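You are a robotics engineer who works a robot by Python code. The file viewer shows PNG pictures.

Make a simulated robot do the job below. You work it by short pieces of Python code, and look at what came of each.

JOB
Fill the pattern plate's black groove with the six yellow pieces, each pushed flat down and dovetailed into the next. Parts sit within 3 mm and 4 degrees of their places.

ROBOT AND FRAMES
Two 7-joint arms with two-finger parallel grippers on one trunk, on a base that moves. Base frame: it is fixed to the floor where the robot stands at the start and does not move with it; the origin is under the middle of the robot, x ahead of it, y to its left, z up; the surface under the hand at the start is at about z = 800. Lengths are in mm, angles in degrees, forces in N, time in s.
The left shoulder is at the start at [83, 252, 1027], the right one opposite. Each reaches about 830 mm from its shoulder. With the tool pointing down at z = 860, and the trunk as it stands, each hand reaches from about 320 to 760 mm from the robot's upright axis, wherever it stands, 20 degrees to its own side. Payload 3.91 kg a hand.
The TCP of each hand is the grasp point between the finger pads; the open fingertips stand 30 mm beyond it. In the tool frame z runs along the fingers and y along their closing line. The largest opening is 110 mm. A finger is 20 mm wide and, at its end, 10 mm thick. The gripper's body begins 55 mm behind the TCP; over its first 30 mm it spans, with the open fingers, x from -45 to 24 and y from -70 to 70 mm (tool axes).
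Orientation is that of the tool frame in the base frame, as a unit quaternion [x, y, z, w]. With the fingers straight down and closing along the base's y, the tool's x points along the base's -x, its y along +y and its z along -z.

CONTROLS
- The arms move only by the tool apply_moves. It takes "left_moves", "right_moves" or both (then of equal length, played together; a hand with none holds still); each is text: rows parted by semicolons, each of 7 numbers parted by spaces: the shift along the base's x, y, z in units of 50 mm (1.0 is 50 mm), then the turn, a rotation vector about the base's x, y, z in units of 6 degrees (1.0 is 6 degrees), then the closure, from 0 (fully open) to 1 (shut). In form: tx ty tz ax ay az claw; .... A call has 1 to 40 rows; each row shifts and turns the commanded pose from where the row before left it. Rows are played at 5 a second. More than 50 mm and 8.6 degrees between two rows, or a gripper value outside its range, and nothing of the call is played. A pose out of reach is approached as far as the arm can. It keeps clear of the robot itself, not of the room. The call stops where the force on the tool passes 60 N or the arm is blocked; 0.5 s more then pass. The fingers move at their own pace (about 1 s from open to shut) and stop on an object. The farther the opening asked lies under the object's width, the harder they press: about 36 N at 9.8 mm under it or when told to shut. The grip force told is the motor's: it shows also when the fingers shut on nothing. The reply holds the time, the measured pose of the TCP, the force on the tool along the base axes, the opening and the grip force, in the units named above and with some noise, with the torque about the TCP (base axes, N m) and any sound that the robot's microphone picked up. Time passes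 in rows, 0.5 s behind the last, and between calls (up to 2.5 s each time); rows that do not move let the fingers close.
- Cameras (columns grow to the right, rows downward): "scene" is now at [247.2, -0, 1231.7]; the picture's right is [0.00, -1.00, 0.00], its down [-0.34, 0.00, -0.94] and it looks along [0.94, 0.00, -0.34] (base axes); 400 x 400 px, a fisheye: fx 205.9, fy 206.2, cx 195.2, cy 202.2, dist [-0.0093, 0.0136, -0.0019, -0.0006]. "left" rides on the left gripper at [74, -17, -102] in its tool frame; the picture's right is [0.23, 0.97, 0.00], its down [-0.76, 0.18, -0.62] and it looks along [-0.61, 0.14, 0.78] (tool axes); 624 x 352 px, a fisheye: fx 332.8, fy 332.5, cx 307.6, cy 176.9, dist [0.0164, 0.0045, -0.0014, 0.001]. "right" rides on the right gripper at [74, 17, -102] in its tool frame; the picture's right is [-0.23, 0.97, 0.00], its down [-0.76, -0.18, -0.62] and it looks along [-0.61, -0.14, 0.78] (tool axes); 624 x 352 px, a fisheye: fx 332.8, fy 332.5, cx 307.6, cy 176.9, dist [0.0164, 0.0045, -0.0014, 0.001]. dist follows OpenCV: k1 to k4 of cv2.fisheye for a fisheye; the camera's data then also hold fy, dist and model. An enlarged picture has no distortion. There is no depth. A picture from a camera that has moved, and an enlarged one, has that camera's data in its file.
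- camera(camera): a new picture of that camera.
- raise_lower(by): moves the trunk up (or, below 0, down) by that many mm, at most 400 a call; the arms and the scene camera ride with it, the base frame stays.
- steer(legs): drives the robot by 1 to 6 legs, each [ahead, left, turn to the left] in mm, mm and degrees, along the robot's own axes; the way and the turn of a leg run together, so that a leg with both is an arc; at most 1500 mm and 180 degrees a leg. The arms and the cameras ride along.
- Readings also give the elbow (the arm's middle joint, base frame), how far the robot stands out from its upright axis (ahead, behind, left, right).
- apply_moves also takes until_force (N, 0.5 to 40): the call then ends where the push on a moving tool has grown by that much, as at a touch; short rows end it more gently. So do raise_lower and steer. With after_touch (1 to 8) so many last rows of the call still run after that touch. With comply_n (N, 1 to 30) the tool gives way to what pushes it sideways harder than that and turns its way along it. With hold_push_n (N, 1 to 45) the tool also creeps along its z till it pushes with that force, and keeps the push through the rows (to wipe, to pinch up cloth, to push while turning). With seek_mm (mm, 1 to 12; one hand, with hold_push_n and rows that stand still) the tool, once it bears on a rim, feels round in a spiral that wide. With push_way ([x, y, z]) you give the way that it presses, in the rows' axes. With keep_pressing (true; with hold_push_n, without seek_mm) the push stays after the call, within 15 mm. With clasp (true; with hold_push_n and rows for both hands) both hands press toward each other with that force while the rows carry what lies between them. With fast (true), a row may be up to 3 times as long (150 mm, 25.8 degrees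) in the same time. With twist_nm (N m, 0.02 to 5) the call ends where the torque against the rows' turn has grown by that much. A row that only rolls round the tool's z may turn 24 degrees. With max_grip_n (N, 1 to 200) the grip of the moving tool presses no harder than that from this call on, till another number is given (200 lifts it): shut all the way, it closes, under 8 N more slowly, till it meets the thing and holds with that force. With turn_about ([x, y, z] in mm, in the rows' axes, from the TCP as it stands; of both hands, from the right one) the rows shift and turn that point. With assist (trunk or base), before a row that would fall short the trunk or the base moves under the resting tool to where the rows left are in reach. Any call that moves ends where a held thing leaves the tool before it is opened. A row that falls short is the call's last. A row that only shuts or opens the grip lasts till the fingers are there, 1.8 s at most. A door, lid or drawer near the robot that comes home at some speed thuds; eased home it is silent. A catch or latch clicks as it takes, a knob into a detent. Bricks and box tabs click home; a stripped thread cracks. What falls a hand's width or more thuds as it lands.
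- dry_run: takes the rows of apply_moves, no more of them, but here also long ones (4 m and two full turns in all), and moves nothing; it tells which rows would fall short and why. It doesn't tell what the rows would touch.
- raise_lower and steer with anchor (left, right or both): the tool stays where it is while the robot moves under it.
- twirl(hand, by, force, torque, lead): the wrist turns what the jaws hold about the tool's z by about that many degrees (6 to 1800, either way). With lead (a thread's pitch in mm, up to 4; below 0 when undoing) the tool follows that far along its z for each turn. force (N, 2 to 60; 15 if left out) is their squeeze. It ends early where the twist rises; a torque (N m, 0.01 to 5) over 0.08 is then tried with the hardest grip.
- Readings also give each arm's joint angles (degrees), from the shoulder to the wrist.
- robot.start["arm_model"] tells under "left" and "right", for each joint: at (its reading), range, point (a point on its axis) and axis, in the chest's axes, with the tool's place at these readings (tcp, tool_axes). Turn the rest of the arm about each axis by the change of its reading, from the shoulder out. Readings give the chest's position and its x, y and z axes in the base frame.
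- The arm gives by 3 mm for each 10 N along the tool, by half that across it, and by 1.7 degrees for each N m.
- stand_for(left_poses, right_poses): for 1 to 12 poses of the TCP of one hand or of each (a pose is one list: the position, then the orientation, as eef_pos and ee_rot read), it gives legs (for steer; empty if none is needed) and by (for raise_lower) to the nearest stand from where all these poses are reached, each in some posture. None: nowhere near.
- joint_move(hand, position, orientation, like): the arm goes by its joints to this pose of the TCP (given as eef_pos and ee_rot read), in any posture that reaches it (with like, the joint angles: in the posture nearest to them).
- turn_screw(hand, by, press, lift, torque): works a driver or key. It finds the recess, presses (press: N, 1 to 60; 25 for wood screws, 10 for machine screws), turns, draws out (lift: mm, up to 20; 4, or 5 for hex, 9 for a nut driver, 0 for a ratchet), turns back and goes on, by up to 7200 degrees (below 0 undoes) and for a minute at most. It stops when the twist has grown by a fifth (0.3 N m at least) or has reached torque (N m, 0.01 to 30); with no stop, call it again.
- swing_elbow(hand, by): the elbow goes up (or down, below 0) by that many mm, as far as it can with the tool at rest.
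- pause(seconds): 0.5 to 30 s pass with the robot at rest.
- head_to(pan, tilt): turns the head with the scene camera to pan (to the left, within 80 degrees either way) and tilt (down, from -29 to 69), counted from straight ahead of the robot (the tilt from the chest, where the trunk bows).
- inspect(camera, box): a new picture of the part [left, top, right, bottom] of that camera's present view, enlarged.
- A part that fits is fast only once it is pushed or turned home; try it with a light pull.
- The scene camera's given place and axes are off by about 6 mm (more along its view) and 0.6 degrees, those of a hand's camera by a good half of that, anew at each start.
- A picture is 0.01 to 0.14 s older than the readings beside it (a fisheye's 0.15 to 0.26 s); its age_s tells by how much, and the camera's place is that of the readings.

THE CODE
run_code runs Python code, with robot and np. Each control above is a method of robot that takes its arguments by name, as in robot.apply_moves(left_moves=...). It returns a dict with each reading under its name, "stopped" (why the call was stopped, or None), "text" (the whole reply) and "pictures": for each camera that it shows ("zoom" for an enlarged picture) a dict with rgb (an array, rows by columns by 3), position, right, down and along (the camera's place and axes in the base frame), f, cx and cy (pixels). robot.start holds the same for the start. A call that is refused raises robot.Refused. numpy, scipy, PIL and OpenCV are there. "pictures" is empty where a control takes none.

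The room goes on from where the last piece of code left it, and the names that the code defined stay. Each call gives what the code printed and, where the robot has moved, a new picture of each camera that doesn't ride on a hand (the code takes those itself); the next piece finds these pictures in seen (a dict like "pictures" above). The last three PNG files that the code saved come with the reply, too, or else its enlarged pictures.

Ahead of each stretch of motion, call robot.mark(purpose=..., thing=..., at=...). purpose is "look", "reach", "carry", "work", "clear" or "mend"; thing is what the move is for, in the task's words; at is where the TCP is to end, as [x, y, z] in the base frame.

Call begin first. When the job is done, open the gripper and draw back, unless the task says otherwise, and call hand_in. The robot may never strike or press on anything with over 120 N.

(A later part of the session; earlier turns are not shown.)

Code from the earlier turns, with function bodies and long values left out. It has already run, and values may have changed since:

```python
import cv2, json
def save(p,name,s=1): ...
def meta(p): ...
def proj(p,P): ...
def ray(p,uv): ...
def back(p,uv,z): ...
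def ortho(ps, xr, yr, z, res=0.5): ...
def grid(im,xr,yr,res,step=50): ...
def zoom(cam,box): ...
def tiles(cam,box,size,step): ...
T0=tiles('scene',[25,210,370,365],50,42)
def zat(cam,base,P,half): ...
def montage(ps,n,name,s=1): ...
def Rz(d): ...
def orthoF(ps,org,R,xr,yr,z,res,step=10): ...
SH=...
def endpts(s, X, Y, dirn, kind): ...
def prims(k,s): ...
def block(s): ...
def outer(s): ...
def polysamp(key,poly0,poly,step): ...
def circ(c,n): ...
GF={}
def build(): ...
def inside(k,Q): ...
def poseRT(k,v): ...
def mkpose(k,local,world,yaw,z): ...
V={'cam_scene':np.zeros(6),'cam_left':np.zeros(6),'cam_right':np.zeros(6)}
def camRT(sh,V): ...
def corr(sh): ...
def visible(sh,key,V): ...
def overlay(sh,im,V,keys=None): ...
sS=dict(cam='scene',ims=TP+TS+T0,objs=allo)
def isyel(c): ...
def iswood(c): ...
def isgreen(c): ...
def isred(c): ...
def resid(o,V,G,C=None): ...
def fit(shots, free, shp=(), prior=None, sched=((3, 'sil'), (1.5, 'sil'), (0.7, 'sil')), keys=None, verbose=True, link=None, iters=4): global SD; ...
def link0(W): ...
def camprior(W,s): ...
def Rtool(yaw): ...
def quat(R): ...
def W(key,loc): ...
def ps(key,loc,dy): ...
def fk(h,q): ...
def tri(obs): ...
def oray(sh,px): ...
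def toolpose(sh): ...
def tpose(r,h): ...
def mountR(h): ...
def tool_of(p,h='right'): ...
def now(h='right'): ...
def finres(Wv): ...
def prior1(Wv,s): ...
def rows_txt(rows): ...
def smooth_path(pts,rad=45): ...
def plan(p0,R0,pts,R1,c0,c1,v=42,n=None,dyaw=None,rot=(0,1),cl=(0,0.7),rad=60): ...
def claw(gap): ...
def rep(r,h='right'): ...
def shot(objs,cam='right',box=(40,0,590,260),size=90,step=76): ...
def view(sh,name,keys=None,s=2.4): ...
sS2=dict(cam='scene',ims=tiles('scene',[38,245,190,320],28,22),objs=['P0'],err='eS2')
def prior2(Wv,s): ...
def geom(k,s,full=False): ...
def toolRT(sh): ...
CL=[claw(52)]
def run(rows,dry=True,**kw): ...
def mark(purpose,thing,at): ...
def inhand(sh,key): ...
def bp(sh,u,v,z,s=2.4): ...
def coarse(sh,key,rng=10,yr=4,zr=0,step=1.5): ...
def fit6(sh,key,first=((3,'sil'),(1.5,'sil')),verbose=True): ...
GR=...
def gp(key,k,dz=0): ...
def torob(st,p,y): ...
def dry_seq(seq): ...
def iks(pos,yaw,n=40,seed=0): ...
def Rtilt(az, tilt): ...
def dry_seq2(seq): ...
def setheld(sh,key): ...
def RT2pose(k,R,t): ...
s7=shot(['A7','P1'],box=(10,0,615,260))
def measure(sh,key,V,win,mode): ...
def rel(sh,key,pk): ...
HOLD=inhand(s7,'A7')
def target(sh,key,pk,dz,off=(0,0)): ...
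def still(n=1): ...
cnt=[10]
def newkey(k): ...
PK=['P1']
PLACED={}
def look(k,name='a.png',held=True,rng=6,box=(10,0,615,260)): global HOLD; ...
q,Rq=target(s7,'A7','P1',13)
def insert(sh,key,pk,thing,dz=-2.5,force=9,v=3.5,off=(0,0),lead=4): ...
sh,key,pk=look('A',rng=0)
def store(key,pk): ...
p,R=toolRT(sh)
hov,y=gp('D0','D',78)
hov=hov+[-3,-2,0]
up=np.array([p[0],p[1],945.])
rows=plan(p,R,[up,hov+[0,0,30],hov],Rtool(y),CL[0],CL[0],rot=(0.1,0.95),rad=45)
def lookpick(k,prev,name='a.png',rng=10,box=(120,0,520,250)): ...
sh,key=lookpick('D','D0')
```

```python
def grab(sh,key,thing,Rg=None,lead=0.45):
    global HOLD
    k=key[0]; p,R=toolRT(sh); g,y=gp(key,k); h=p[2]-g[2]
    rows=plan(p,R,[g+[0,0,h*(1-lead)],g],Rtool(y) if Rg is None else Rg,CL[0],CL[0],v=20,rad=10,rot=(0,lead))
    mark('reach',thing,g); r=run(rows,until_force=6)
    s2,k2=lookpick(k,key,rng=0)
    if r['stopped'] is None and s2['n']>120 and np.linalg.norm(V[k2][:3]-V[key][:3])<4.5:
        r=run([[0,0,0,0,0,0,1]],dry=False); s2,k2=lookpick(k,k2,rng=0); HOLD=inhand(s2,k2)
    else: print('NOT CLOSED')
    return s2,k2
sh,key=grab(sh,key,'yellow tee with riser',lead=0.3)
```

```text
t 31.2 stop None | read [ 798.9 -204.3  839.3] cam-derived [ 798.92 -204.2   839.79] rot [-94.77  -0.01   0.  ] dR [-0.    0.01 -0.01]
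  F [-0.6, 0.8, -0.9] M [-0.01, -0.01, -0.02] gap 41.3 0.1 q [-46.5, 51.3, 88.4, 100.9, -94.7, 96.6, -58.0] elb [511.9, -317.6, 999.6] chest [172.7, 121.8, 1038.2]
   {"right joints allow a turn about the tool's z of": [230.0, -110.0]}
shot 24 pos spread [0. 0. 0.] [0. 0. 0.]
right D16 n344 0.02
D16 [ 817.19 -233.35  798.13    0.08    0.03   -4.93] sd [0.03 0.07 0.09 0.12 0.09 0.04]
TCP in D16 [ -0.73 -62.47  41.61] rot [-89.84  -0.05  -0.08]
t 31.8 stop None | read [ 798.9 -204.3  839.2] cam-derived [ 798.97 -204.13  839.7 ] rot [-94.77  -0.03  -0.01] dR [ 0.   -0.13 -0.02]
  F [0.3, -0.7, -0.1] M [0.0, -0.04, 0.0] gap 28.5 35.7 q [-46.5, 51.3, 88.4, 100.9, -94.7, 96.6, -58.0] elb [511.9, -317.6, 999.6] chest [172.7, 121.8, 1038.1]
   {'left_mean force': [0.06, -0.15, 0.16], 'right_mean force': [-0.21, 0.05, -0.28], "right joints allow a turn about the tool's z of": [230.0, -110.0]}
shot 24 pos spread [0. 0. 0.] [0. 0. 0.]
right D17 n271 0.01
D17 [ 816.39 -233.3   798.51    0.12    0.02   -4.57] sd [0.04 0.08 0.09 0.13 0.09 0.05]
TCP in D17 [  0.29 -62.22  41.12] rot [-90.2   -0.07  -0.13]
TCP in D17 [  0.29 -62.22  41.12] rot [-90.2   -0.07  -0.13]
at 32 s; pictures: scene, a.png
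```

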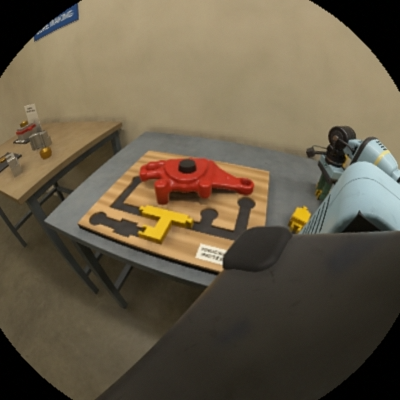

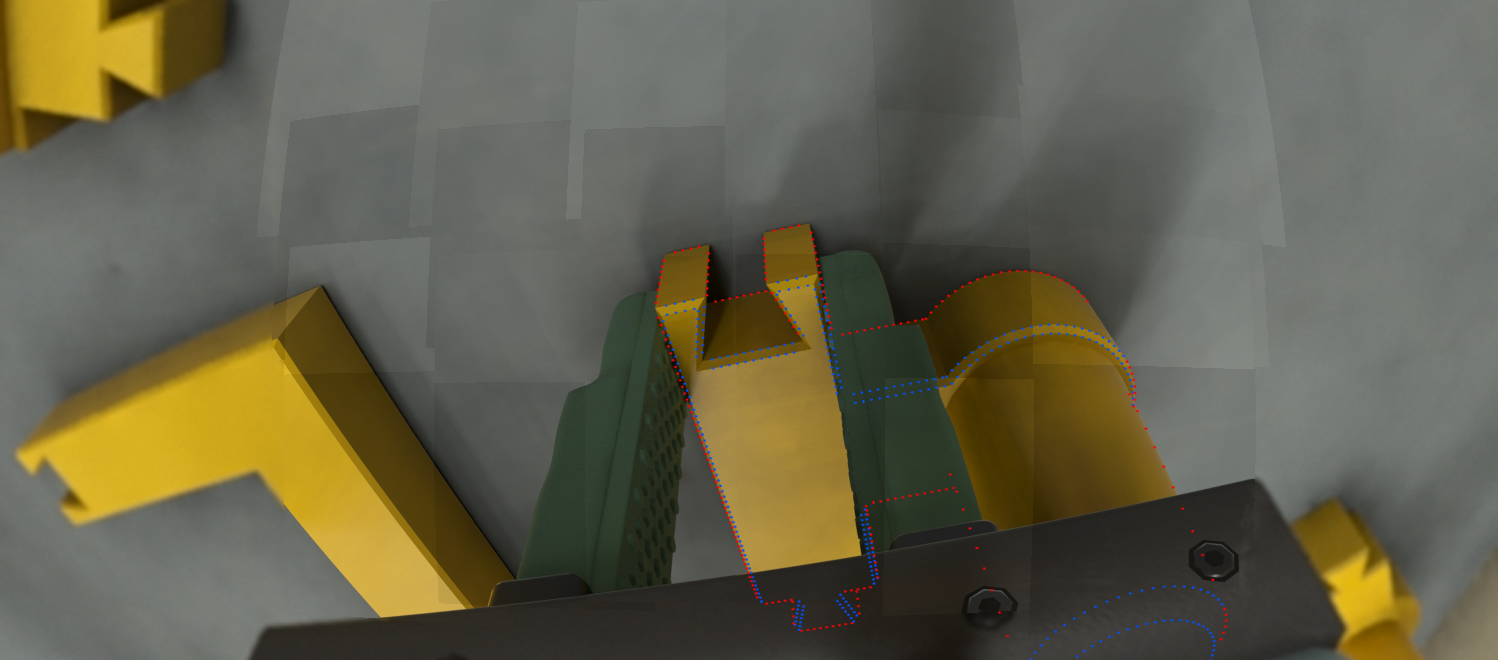

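```python
def carry(sh,key,thing,ztop,dz=33,rot=(0.12,0.88),via=(),dyaw=None):
    p,R=toolRT(sh); q,Rq=target(sh,key,PK[0],dz)
    rows=plan(p,R,[[p[0],p[1],ztop]]+list(via)+[[q[0],q[1],ztop],q],Rq,1,1,v=36,rot=rot,rad=45,dyaw=dyaw)
    print(len(rows),q); mark('carry',thing,q); return run(np.vstack([rows,still(2)]))
r=carry(sh,key,'yellow tee with riser',938)
sh,key,pk=look('D')
```

```text
19 [636.74139357 219.13160827 886.4984648 ]
t 36.1 stop None | read [636.3 218.8 886.1] cam-derived [634.8  218.78 885.85] rot [-105.51    0.19   -0.53] dR [ 0.21 -0.15  0.07]
  F [-0.4, -0.3, -1.3] M [0.01, 0.03, 0.01] gap 28.4 35.6 q [-47.6, 108.3, 90.4, 126.6, -82.8, 95.3, 36.0] elb [714.3, -78.8, 1044.2] chest [172.8, 121.9, 1037.8]
   {'left_mean force': [0.3, -0.15, 0.34], 'right_mean force': [0.49, 0.07, -1.37], "right joints allow a turn about the tool's z of": [130.0, -200.0]}
shot 32 pos spread [0. 0. 0.] [0. 0. 0.]
TCP in D18 [  0.28 -62.28  41.07] rot [-90.17  -0.08  -0.2 ]
coarse P19 4.79 (array([-1.5,  1.5,  0. ]), np.float64(0.0))
right D18 n226 0.02 | right P19 n184 0.02
D18 [646.34 186.6  844.91  -0.32   0.21 -15.33] sd [0.04 0.08 0.1  0.11 0.1  0.05]
P19 [651.17 279.46 811.74   0.08   0.02 -15.19] sd [0.07 0.08 0.15 0.06 0.06 0.03]
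D18 in plate: dXYZ [-0.35 -0.84 33.29] tilt [-0.43  0.08] yaw -0.14 | X -0.5 -0.25 Y -0.92 -0.75 Z 33.0 33.76
at 36 s; pictures: scene, a.png
```

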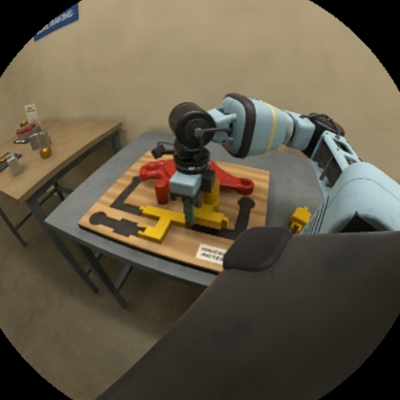

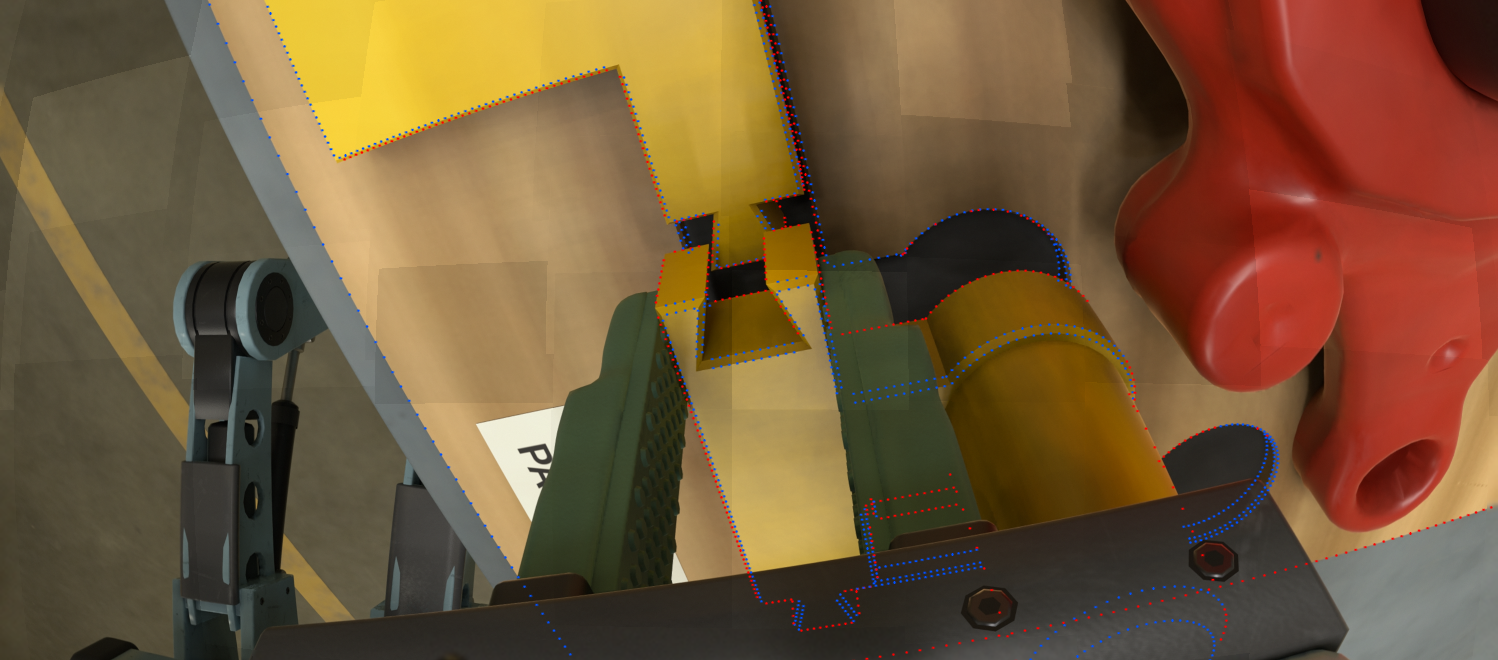

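```python
def iswood(c): return (c[...,2]>0.42*c[...,1])&(c[...,2]<0.85*c[...,1])&(c[...,0]>38)&(c[...,1]>0.58*c[...,0])&(c[...,1]<0.88*c[...,0])
def refine(sh,key,pk,nb=None,name='a.png'):
    oth=sh['oth']; V['nb']=np.zeros(3)
    def lk(Wv):
        Rp,tp=poseRT('P',Wv[pk])
        for j,kk in oth.items():
            v=RT2pose(j,*PLACED[j])
            if j==nb: v[[0,1,5]]+=Wv['nb']
            Rj,tj=poseRT(j,v); Wv[kk]=RT2pose(j,Rp@Rj,Rp@tj+tp)
    fit([sh],{key:range(6),pk:range(6),'nb':range(3)},link=lk,prior=lambda Wv,s:Wv['nb']/[.3,.3,.2],sched=((.7,'all'),(.4,'all'),(.3,'all')))
    rel(sh,key,pk)
    if nb: rel(sh,oth[nb],pk)
    view(sh,name)
JOINT={'AD':(0,-56),'DE':(0,-142),'AB':(SH['XB'],39),'AC':(0,77),'BF':(SH['XB'],134)}
def joff(sh,pk,nb,k):
    j=np.array([*JOINT[nb+k],12.]); Rp,tp=poseRT('P',V[pk]); d=Rp.T@(W(sh['oth'][nb],j)-tp)-j; print('neighbour offset at joint',d.round(2)); return d[:2]
refine(sh,key,pk,'A'); off=joff(sh,pk,'A','D')
```

```text
right D18 n226 0.02 | right P19 n203 0.02 | right A20 n314 0.01
D18 [646.34 186.6  844.91  -0.32   0.21 -15.33] sd [0.04 0.08 0.1  0.11 0.1  0.05]
P19 [651.13 279.42 811.66   0.05   0.04 -15.18] sd [0.05 0.06 0.08 0.04 0.04 0.02]
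nb [-0.14 -0.22 -0.03] sd [0.05 0.07 0.04]
D18 in plate: dXYZ [-0.35 -0.81 33.33] tilt [-0.4   0.07] yaw -0.16 | X -0.51 -0.25 Y -0.9 -0.72 Z 33.06 33.76
A20 in plate: dXYZ [-0.32  0.05  1.29] tilt [0.03 0.06] yaw 0.1 | X -0.45 -0.2 Y -0.06 0.1 Z 1.23 1.37
neighbour offset at joint [-0.2   0.07  1.24]
at 36 s; pictures: a.png
```

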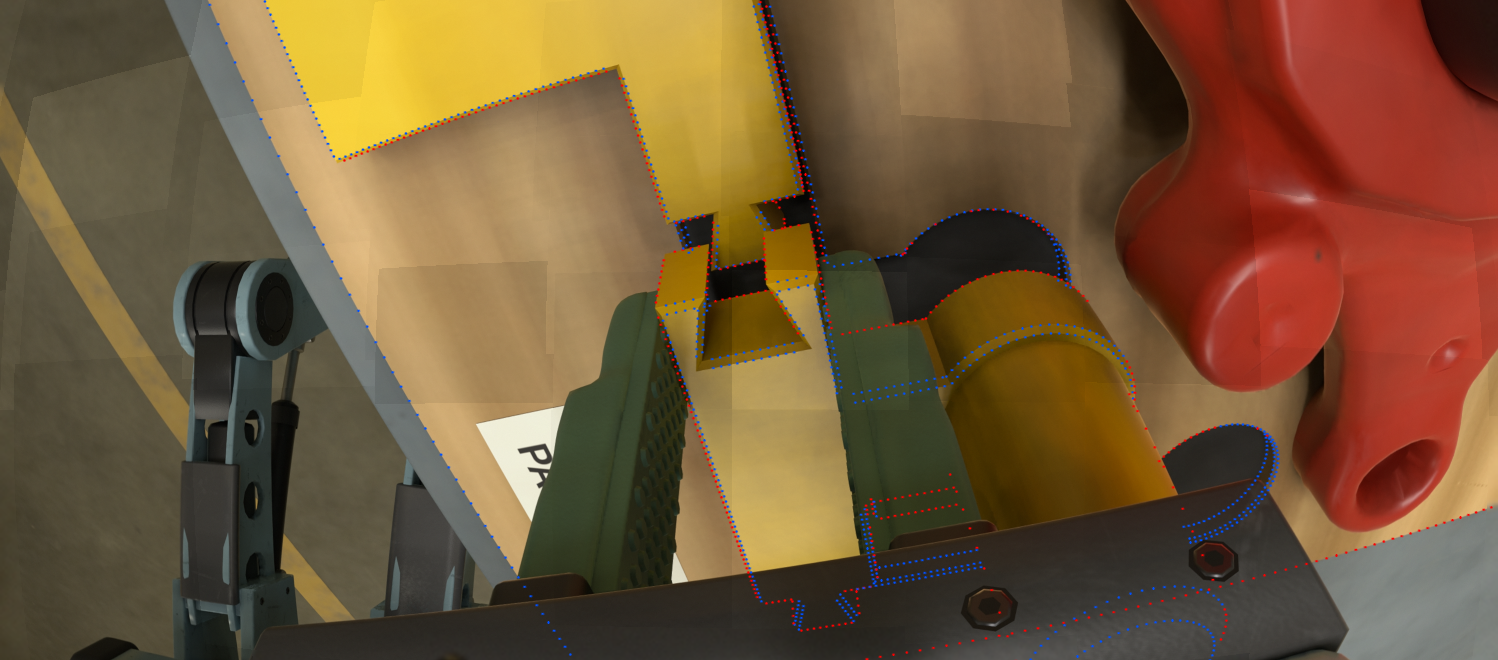

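```python
store(sh['oth']['A'],pk)
r=insert(sh,key,pk,'yellow tee with riser',off=off*0.6,v=4,dz=-3)
sh,key,pk=look('D',rng=0); refine(sh,key,pk,'A')
```

```text
t 39.0 stop stopped in row 12 (right hand): the force on the tool changed by as much as was asked; the commanded pose now lies on the row's line, as far along as the tool got | read [638.7 219.8 854.9] cam-derived [636.64 220.23 854.48] rot [-105.37   -0.19   -0.  ] dR [-0.04 -0.14 -0.16]
  F [0.5, 0.5, 1.1] M [-0.09, 0.04, 0.01] gap 28.4 35.9 q [-46.0, 107.8, 82.5, 127.5, -86.9, 89.6, 35.8] elb [718.9, -78.0, 1044.0] chest [172.7, 121.8, 1038.0]
   {"right joints allow a turn about the tool's z of": [130.0, -200.0], 'stopped in row 12 (right hand)': "the force on the tool changed by as much as was asked; the commanded pose now lies on the row's line, as far along as the tool got"}
shot 32 pos spread [0. 0. 0.] [0. 0. 0.]
TCP in D21 [  0.26 -62.36  41.11] rot [-90.14  -0.12   0.06]
right D21 n190 0.01 | right P22 n114 0.04
D21 [648.46 188.35 813.4   -0.04  -0.05 -15.23] sd [0.07 0.29 0.11 0.47 0.14 0.1 ]
P22 [651.28 280.84 811.62   0.16  -0.21 -15.15] sd [0.06 0.06 0.13 0.06 0.06 0.04]
D21 in plate: dXYZ [ 1.46 -0.01  2.04] tilt [-0.23  0.1 ] yaw -0.07 | X 1.39 1.52 Y -0.05 0.04 Z 1.89 2.33
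right D21 n189 0.01 | right P22 n118 0.04 | right A23 n289 0.07
D21 [648.46 188.34 813.4   -0.06  -0.05 -15.22] sd [0.07 0.29 0.11 0.47 0.14 0.1 ]
P22 [651.35 280.79 811.78   0.2   -0.25 -15.19] sd [0.05 0.06 0.06 0.03 0.04 0.03]
nb [ 0.29 -0.07 -0.07] sd [0.06 0.06 0.05]
D21 in plate: dXYZ [1.44 0.03 1.96] tilt [-0.3   0.13] yaw -0.04 | X 1.4 1.46 Y 0.01 0.05 Z 1.76 2.33
A23 in plate: dXYZ [-0.03 -0.03  1.29] tilt [0.03 0.06] yaw 0.03 | X -0.07 0.01 Y -0.06 -0.01 Z 1.23 1.37
at 39 s; pictures: scene, a.png
```

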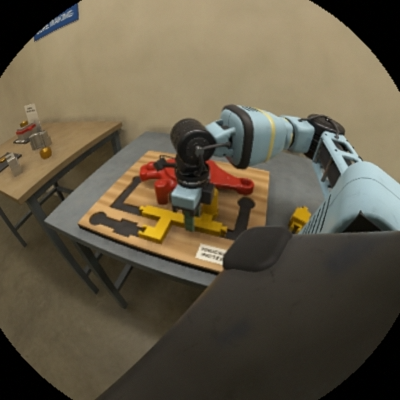

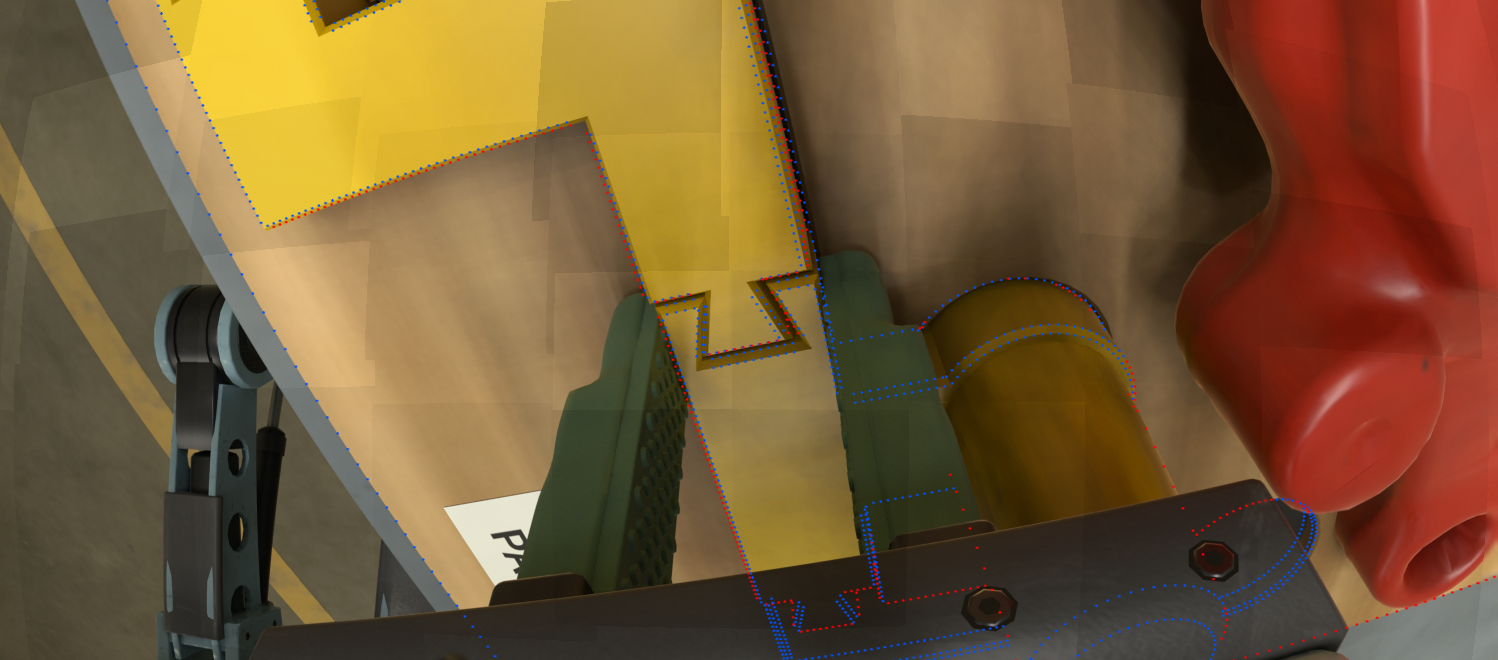

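```python
def score(obs):
    G={k:GF[k][0] for k in 'PABCDEF'}; return sum((np.abs(np.prod(resid(o,V,G),0))<0.08).sum() for o in obs)
def multistart(sh,key,pk,nb):
    oth=sh['oth']; v0=V[pk].copy(); best=(-1,)
    def lk(Wv):
        Rp,tp=poseRT('P',Wv[pk])
        for j,kk in oth.items(): Wv[kk]=RT2pose(j,Rp@PLACED[j][0],Rp@PLACED[j][1]+tp)
    for d in((0,0),(1,0),(-1,0),(0,1),(0,-1)):
        V[pk]=v0.copy(); V[pk][:3]+=Rz(v0[5])@[*d,0]
        s=score(fit([sh],{pk:range(6)},link=lk,keys=[pk]+list(oth.values()),sched=((.8,'all'),(.5,'all'),(.3,'all')),verbose=False,iters=3))
        if s>best[0]: best=(s,V[pk].copy())
        print(s,end=' ')
    V[pk]=best[1]; lk(V); refine(sh,key,pk,nb)
multistart(sh,key,pk,'A')
```

```text
197 471 218 119 159 right D21 n192 0.01 | right P22 n142 0.03 | right A23 n370 0.02
D21 [648.45 188.29 813.4   -0.12  -0.03 -15.21] sd [0.06 0.25 0.11 0.42 0.13 0.09]
P22 [652.09 280.69 812.16   0.06   0.03 -15.02] sd [0.04 0.05 0.06 0.03 0.04 0.02]
nb [ 0.   -0.03  0.01] sd [0.06 0.06 0.03]
D21 in plate: dXYZ [ 0.44 -0.18  1.33] tilt [-0.16 -0.1 ] yaw -0.19 | X 0.24 0.57 Y -0.28 -0.06 Z 1.16 1.47
A23 in plate: dXYZ [-0.32  0.02  1.29] tilt [0.03 0.06] yaw 0.11 | X -0.46 -0.19 Y -0.1 0.07 Z 1.23 1.37
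at 39 s; pictures: a.png
```

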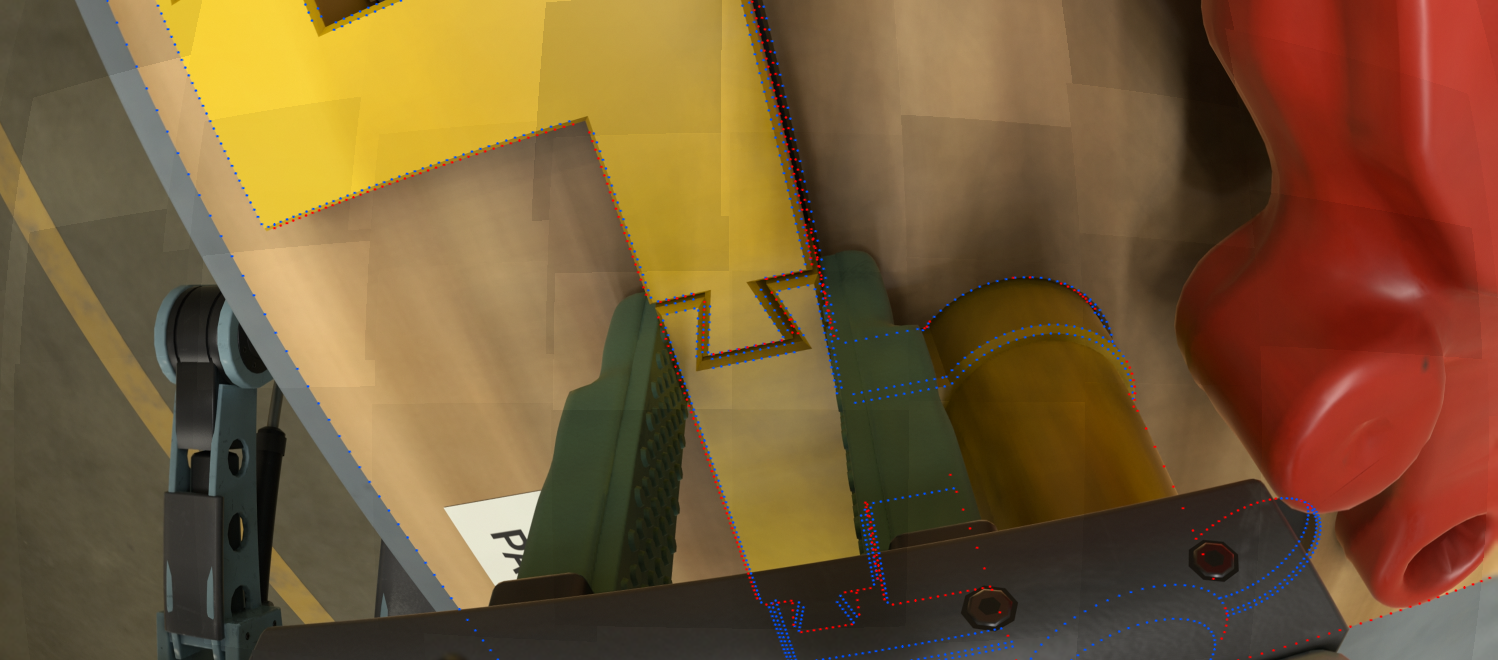

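```python
store(key,pk); store(sh['oth']['A'],pk)
OFFS=np.array([-4.5,0,1.5])
for k in 'BCEF': V[k+'y']=V[k+'0'].copy(); V[k+'y'][:3]+=OFFS
def goto_next(sh,prev,k,thing,gap0,gap1,ztop=945,dz=38,dyaw=None,Rg=None,via=()):
    p,R=toolRT(sh); hov,y=gp(k+'y',k,dz)
    rows=plan(p,R,[[p[0],p[1],ztop]]+list(via)+[[hov[0],hov[1],max(ztop-10,hov[2]+20)],hov],Rtool(y) if Rg is None else Rg,claw(gap0),claw(gap1),rot=(0.12,0.92),rad=40,cl=(0.3,0.8),dyaw=dyaw)
    d=robot.dry_run(right_moves=rows_txt(rows))['text']; assert d.startswith('every'),d
    mark('clear',prev,p); run([[0,0,0,0,0,0,claw(gap0)]],dry=False)
    mark('reach',thing,hov); CL[0]=claw(gap1); return run(np.vstack([rows,still()]))
GR['E']=((42,SH['YR'],41.7),0)
r=goto_next(sh,'yellow tee with riser','E','yellow L piece with short leg',41,45,ztop=955)
sh,key=lookpick('E','Ey')
```

```text
t 39.6 stop None | read [638.7 219.8 854.8] cam-derived [636.67 220.21 854.42] rot [-105.37   -0.15   -0.01] dR [-0.03 -0.18 -0.16]
  F [0.3, 0.9, 0.7] M [0.01, 0.01, 0.03] gap 41.5 0.0 q [-46.0, 107.8, 82.5, 127.5, -86.8, 89.6, 35.8] elb [718.9, -78.0, 1044.0] chest [172.7, 121.8, 1038.0]
   {'left_mean force': [0.1, -0.19, -0.04], 'right_mean force': [0.0, 0.23, -0.18], "right joints allow a turn about the tool's z of": [130.0, -200.0]}
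t 44.4 stop None | read [ 780.5 -405.1  878.3] cam-derived [ 779.73 -405.21  878.22] rot [-98.72  -0.08  -0.05] dR [ 0.2  -0.09 -0.04]
  F [-0.8, 0.6, 0.1] M [-0.02, -0.01, 0.01] gap 44.4 0.1 q [-53.6, 46.3, 98.5, 70.2, -94.8, 98.9, -90.0] elb [485.6, -329.3, 1024.6] chest [172.8, 121.8, 1037.6]
   {"right joints allow a turn about the tool's z of": [260.0, -80.0]}
shot 24 pos spread [0. 0. 0.] [0. 0. 0.]
coarse E24 3.55 (array([ 0.5, -1. , -2. ]), np.float64(0.0))
right E24 n507 0.01
E24 [ 781.02 -437.89  795.94   -0.01    0.02  -98.61] sd [0.03 0.05 0.09 0.07 0.09 0.02]
TCP in E24 [  42.9  -181.69   82.29] rot [-0.11 -0.02  0.11]
at 44 s; pictures: scene, a.png
```

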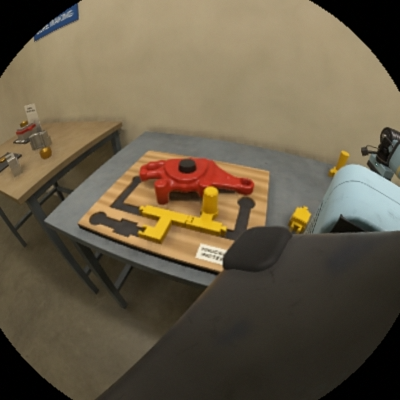

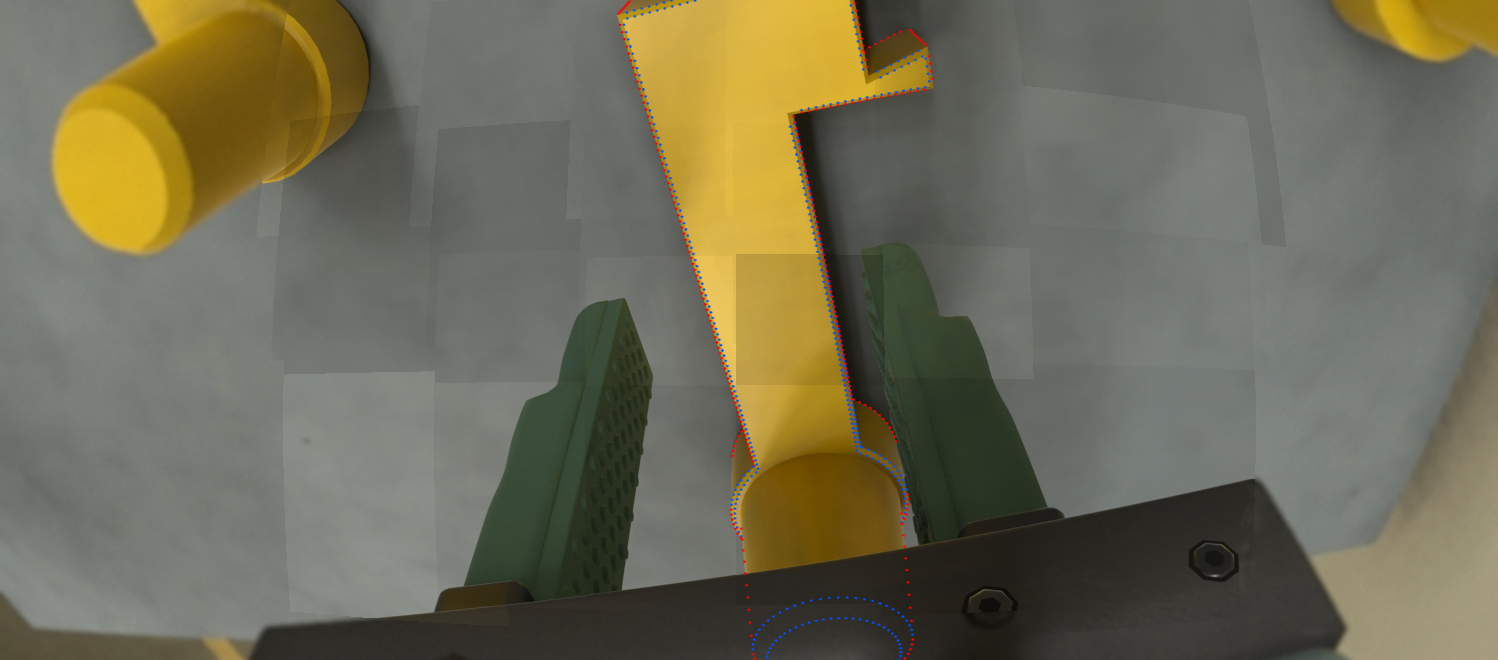

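```python
GR['E']=((46,SH['YR'],41.7),0)
sh,key=grab(sh,key,'yellow L piece with short leg')
```

```text
t 46.4 stop None | read [ 781.9 -409.5  838.8] cam-derived [ 780.26 -408.59  838.89] rot [-98.81  -0.05  -0.01] dR [ 0.08 -0.03  0.14]
  F [-0.4, 0.4, -1.2] M [-0.01, -0.04, -0.03] gap 44.4 0.0 q [-48.9, 46.2, 92.5, 69.5, -97.0, 95.2, -90.8] elb [485.3, -330.5, 1005.4] chest [172.1, 120.5, 1038.8]
   {"right joints allow a turn about the tool's z of": [270.0, -80.0]}
shot 24 pos spread [0. 0. 0.] [0. 0. 0.]
right E25 n416 0.01
E25 [ 780.5  -437.3   797.94    0.06    0.03  -98.74] sd [0.07 0.05 0.1  0.1  0.16 0.03]
TCP in E25 [  46.62 -180.13   40.92] rot [-0.08 -0.05  0.09]
t 47.3 stop None | read [ 781.8 -409.5  838.7] cam-derived [ 780.15 -408.65  838.83] rot [-98.81  -0.04  -0.04] dR [ 0.12 -0.04  0.13]
  F [0.1, 0.3, -0.1] M [-0.05, 0.0, -0.04] gap 28.6 35.7 q [-48.9, 46.2, 92.4, 69.5, -97.0, 95.2, -90.8] elb [485.3, -330.5, 1005.4] chest [172.1, 120.6, 1038.8]
   {'left_mean force': [-0.08, 0.27, -0.01], 'right_mean force': [0.25, 0.36, -0.01], "right joints allow a turn about the tool's z of": [270.0, -80.0]}
shot 24 pos spread [0. 0. 0.] [0. 0. 0.]
right E26 n312 0.01
E26 [ 780.64 -437.44  799.26   -0.01    0.06  -98.9 ] sd [0.09 0.11 0.26 0.23 0.18 0.06]
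TCP in E26 [  46.65 -180.48   39.58] rot [ 0.09 -0.01  0.1 ]
TCP in E26 [  46.65 -180.48   39.58] rot [ 0.09 -0.01  0.1 ]
at 47 s; pictures: scene, a.png
```

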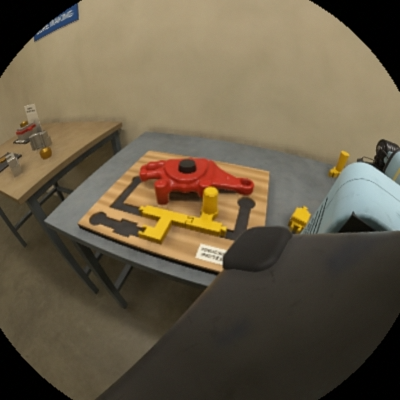

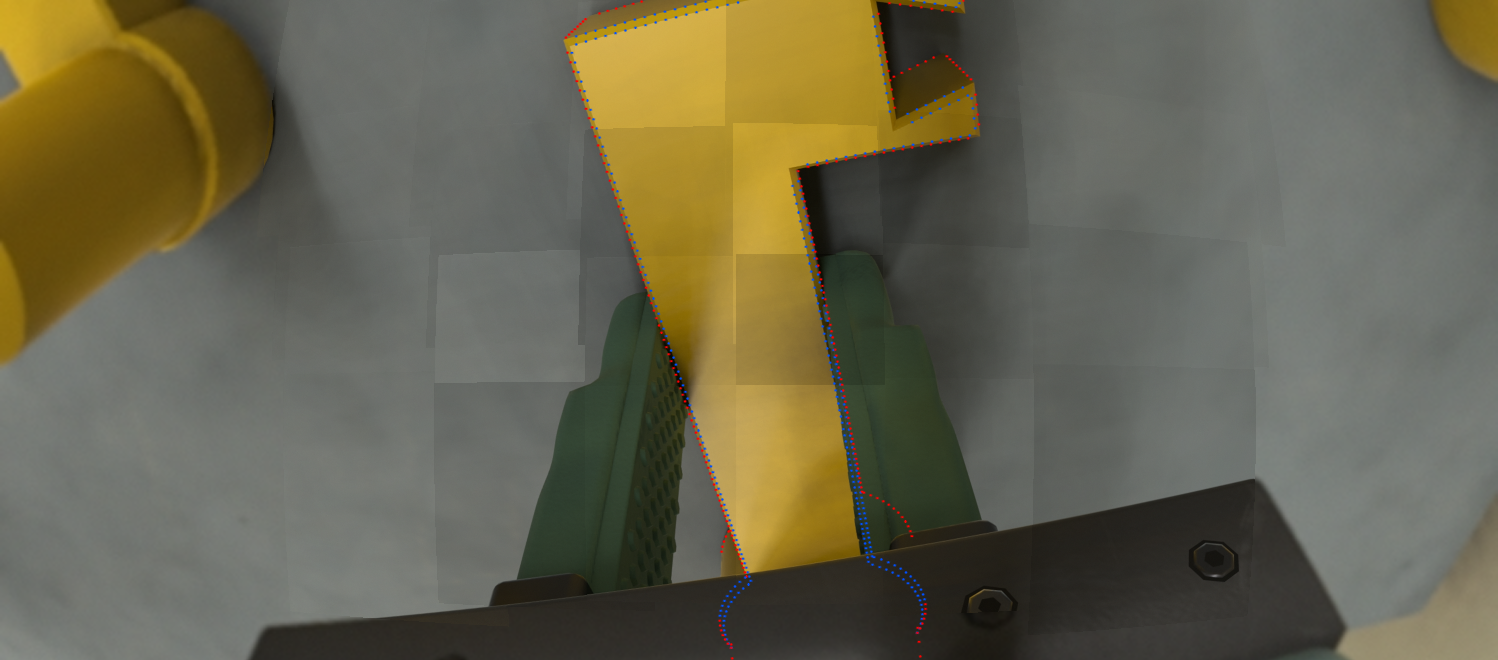

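```python
sN=shot([],cam='scene',box=(82,150,275,260),size=30,step=24); pkN=newkey('P'); V[pkN]=V[PK[0]].copy(); sN['objs']=[pkN]; sN['far']=True
coarse(sN,pkN,rng=8,yr=1,zr=2); fit6(sN,pkN)
Rp,tp=poseRT('P',V[pkN]); R0p,t0p=poseRT('P',V['P0'])
ims=[]
for z in (35,55,72):
    a1=orthoF(corr(sN),tp,Rp,(0,230),(-230,220),z,0.6,0); a2=orthoF(corr(sS2)+corr(dict(sS,ims=T0[:12])),t0p,R0p,(0,230),(-230,220),z,0.6,0)
    for im in (a1,a2):
        im=np.ascontiguousarray(im)
        for X,Y,rr2 in prims('P',SH)[1]: cv2.circle(im,(int((220-Y)/.6),int((230-X)/.6)),int(rr2/.6),(255,255,255),1)
        ims.append(grid(im,(0,230),(-230,220),0.6,40))
montage(ims,2,'a.png')
```

```text
shot 40 pos spread [0. 0. 0.] [0. 0. 0.]
coarse P27 1.87 (array([4., 1., 2.]), np.float64(0.0))
scene P27 n1122 0.05
P27 [655.84 281.55 810.33  -0.04   0.02 -15.21] sd [0.09 0.05 0.1  0.02 0.03 0.02]
at 47 s; pictures: a.png
```

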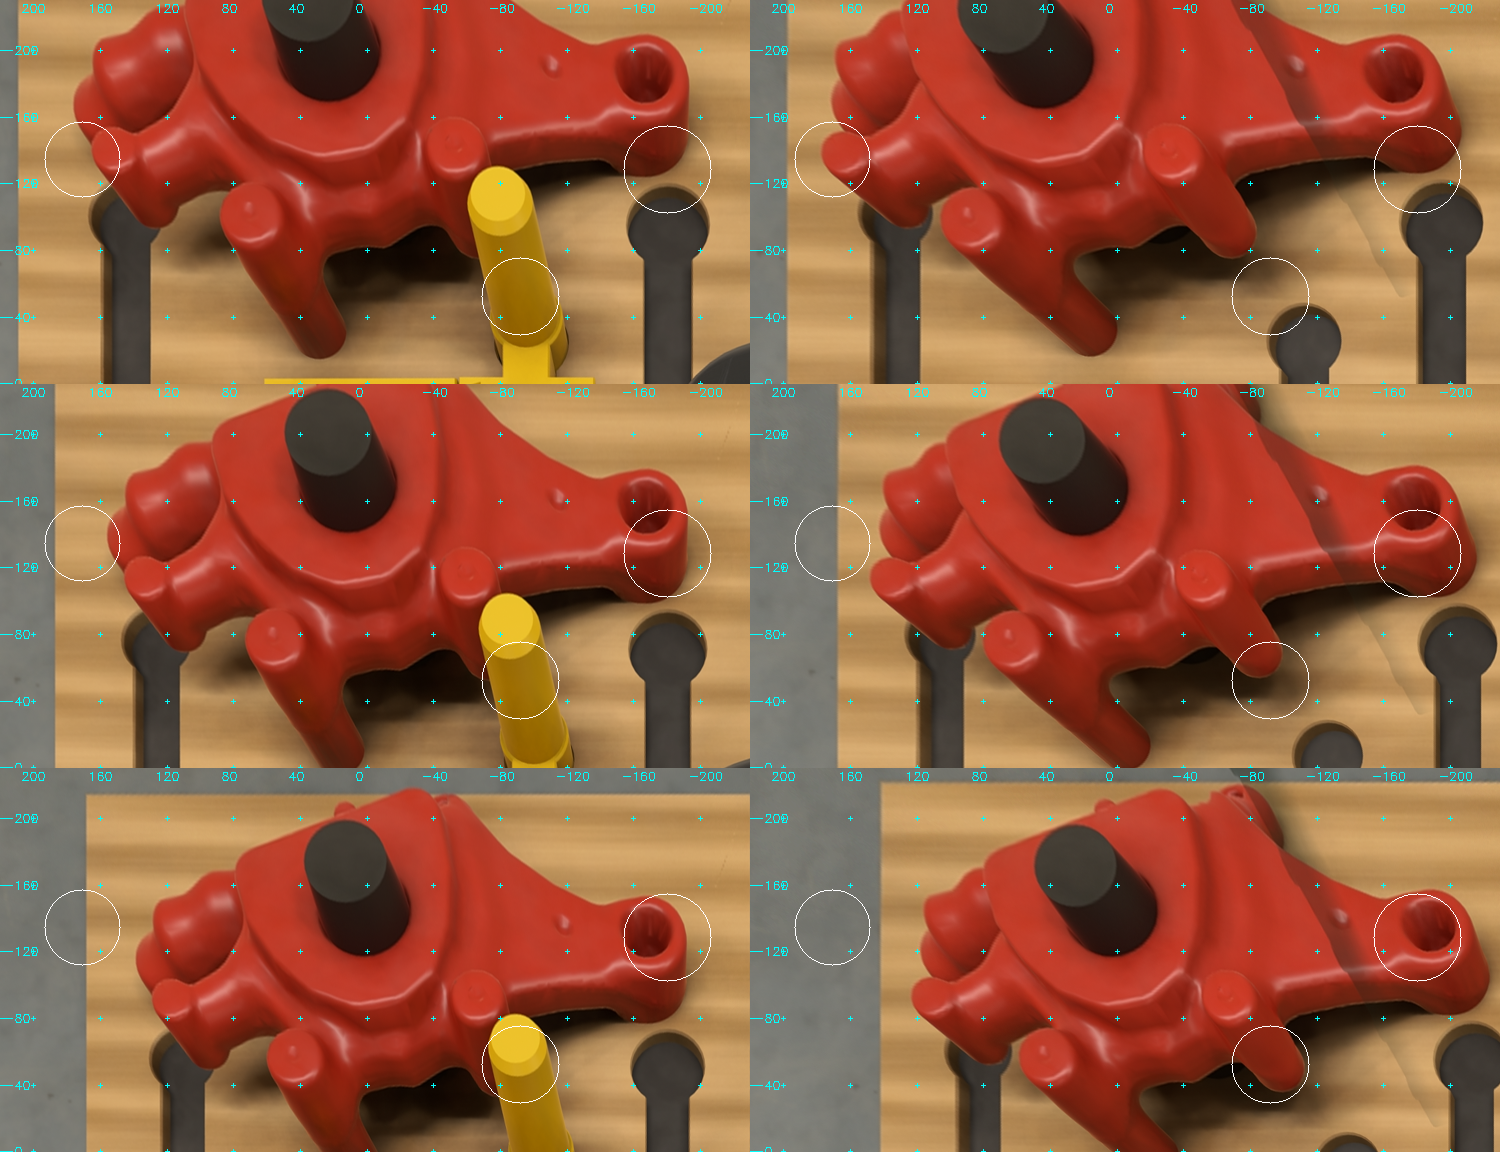

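```python
r=carry(sh,key,'yellow L piece with short leg',935,rot=(0.14,0.85))
sh,key,pk=look('E'); multistart(sh,key,pk,'D'); off=joff(sh,pk,'D','E')
```

```text
21 [650.39354013  94.21037208 884.541201  ]
t 52.3 stop None | read [651.4  93.9 883.4] cam-derived [649.94  93.85 883.52] rot [-14.92   0.17   0.12] dR [-0.11 -0.06 -0.14]
  F [-1.1, 0.6, -1.6] M [0.02, 0.07, -0.01] gap 28.6 35.7 q [-47.2, 82.4, 92.6, 138.2, -82.4, 98.1, -68.7] elb [653.7, -214.6, 1027.1] chest [172.2, 120.6, 1038.4]
   {'left_mean force': [-0.01, 0.1, -0.23], 'right_mean force': [0.08, -0.04, -1.98], "right joints allow a turn about the tool's z of": [240.0, -100.0]}
shot 32 pos spread [0. 0. 0.] [0. 0. 0.]
TCP in E28 [  46.61 -180.45   39.61] rot [ 0.09 -0.1   0.02]
coarse P29 6.14 (array([ 3.,  0., -2.]), np.float64(-1.0))
right E28 n311 0.01 | right P29 n116 0.04
E28 [678.45  91.37 843.76   0.13   0.28 -15.01] sd [0.05 0.05 0.13 0.13 0.1  0.03]
P29 [654.01 281.55 811.51  -0.1   -0.05 -15.06] sd [0.12 0.06 0.56 0.17 0.27 0.11]
E28 in plate: dXYZ [-1.93 -1.84 31.91] tilt [0.13 0.37] yaw 0.05 | X -1.97 -1.91 Y -1.92 -1.79 Z 31.52 32.59
434 250 243 250 180 right E28 n310 0.01 | right P29 n118 0.05 | right A30 n141 0.01 | right D31 n336 0.04
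E28 [678.45  91.37 843.76   0.13   0.28 -15.01] sd [0.05 0.05 0.13 0.13 0.1  0.03]
P29 [653.98 281.57 811.75   0.04   0.27 -15.09] sd [0.06 0.03 0.12 0.05 0.06 0.05]
nb [-0.15 -0.04 -0.06] sd [0.05 0.04 0.06]
E28 in plate: dXYZ [-2.01 -1.79 32.27] tilt [0.09 0.03] yaw 0.08 | X -2.06 -1.98 Y -1.92 -1.72 Z 32.21 32.37
D31 in plate: dXYZ [ 0.29 -0.22  1.33] tilt [-0.16 -0.1 ] yaw -0.25 | X 0.03 0.46 Y -0.36 -0.07 Z 1.16 1.47
neighbour offset at joint [ 0.04 -0.1   1.44]
at 52 s; pictures: scene, a.png
```

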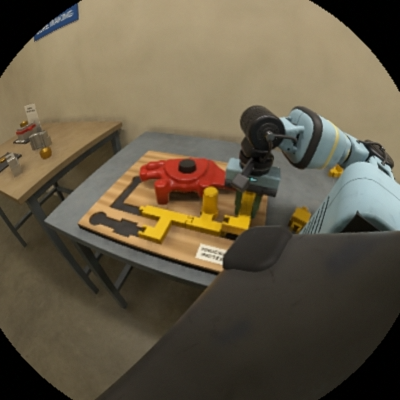

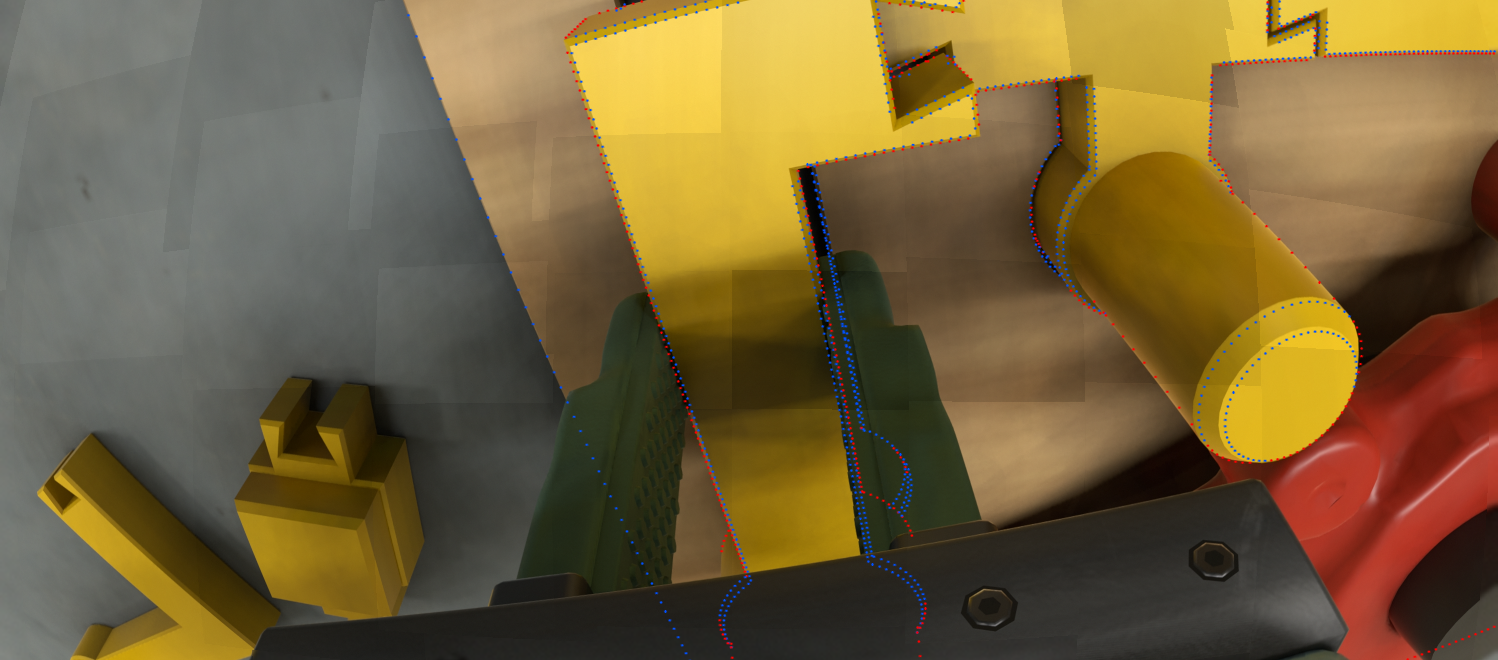

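```python
store(sh['oth']['D'],pk)
r=insert(sh,key,pk,'yellow L piece with short leg',off=off*0.6,v=4,dz=-3,lead=3)
def lookseat(k,nb):
    # the held piece is near its seat: start the plate from it
    global HOLD
    key=newkey(k);pk=newkey('P'); oth={j:newkey(j) for j in PLACED if j!=k}
    sh=shot([key,pk]+list(oth.values()),box=(10,0,615,260)); sh['oth']=oth; setheld(sh,key); V[pk]=V[PK[0]].copy()
    def seto():
        Rp,tp=poseRT('P',V[pk])
        for j,kk in oth.items(): V[kk]=RT2pose(j,Rp@PLACED[j][0],Rp@PLACED[j][1]+tp)
    seto(); fit([sh],{key:range(6)},keys=[key],sched=((.6,'all'),(.35,'all')),verbose=False); HOLD=inhand(sh,key)
    print('by arm readings:',end=' '); v=rel(sh,key,pk)
    if np.linalg.norm(v[:3]-[0,0,1.3])<4.5: V[pk][:3]+=Rz(V[pk][5])@(v[:3]-[0,0,1.3])
    seto(); multistart(sh,key,pk,nb); PK[0]=pk; return sh,key,pk
sh,key,pk=lookseat('E','D')
```

```text
t 55.3 stop stopped in row 12 (right hand): the force on the tool changed by as much as was asked; the commanded pose now lies on the row's line, as far along as the tool got | read [654.5  95.2 852.8] cam-derived [653.19  94.87 853.05] rot [-15.09   0.14  -0.03] dR [ 0.05 -0.03 -0.08]
  F [-3.8, -0.5, 0.9] M [0.01, 0.09, -0.02] gap 28.6 35.6 q [-49.4, 82.0, 87.7, 138.1, -87.4, 93.3, -69.5] elb [655.5, -212.2, 1027.8] chest [171.8, 120.6, 1038.4]
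   {"right joints allow a turn about the tool's z of": [240.0, -100.0], 'stopped in row 12 (right hand)': "the force on the tool changed by as much as was asked; the commanded pose now lies on the row's line, as far along as the tool got"}
shot 32 pos spread [0. 0. 0.] [0. 0. 0.]
TCP in E32 [  46.69 -180.44   39.63] rot [0.15 0.06 0.05]
by arm readings: E32 in plate: dXYZ [ 1.11 -0.19  1.91] tilt [-0.09 -0.2 ] yaw -0.15 | X 1.05 1.21 Y -0.33 0.04 Z 1.52 2.13
353 160 242 91 318 right E32 n309 0.01 | right P33 n116 0.06 | right A34 n93 0.02 | right D35 n351 0.02
E32 [681.73  92.13 813.38  -0.1    0.1  -15.24] sd [0.09 0.06 0.22 0.14 0.18 0.05]
P33 [654.46 280.77 812.12  -0.04   0.2  -15.16] sd [0.06 0.03 0.09 0.04 0.06 0.03]
nb [0.28 0.19 0.11] sd [0.04 0.04 0.04]
E32 in plate: dXYZ [0.65 0.55 1.21] tilt [-0.02 -0.11] yaw -0.08 | X 0.62 0.7 Y 0.47 0.67 Z 1.02 1.32
D35 in plate: dXYZ [ 0.57 -0.03  1.33] tilt [-0.16 -0.1 ] yaw -0.14 | X 0.42 0.67 Y -0.11 0.06 Z 1.16 1.47
at 55 s; pictures: scene, a.png
```

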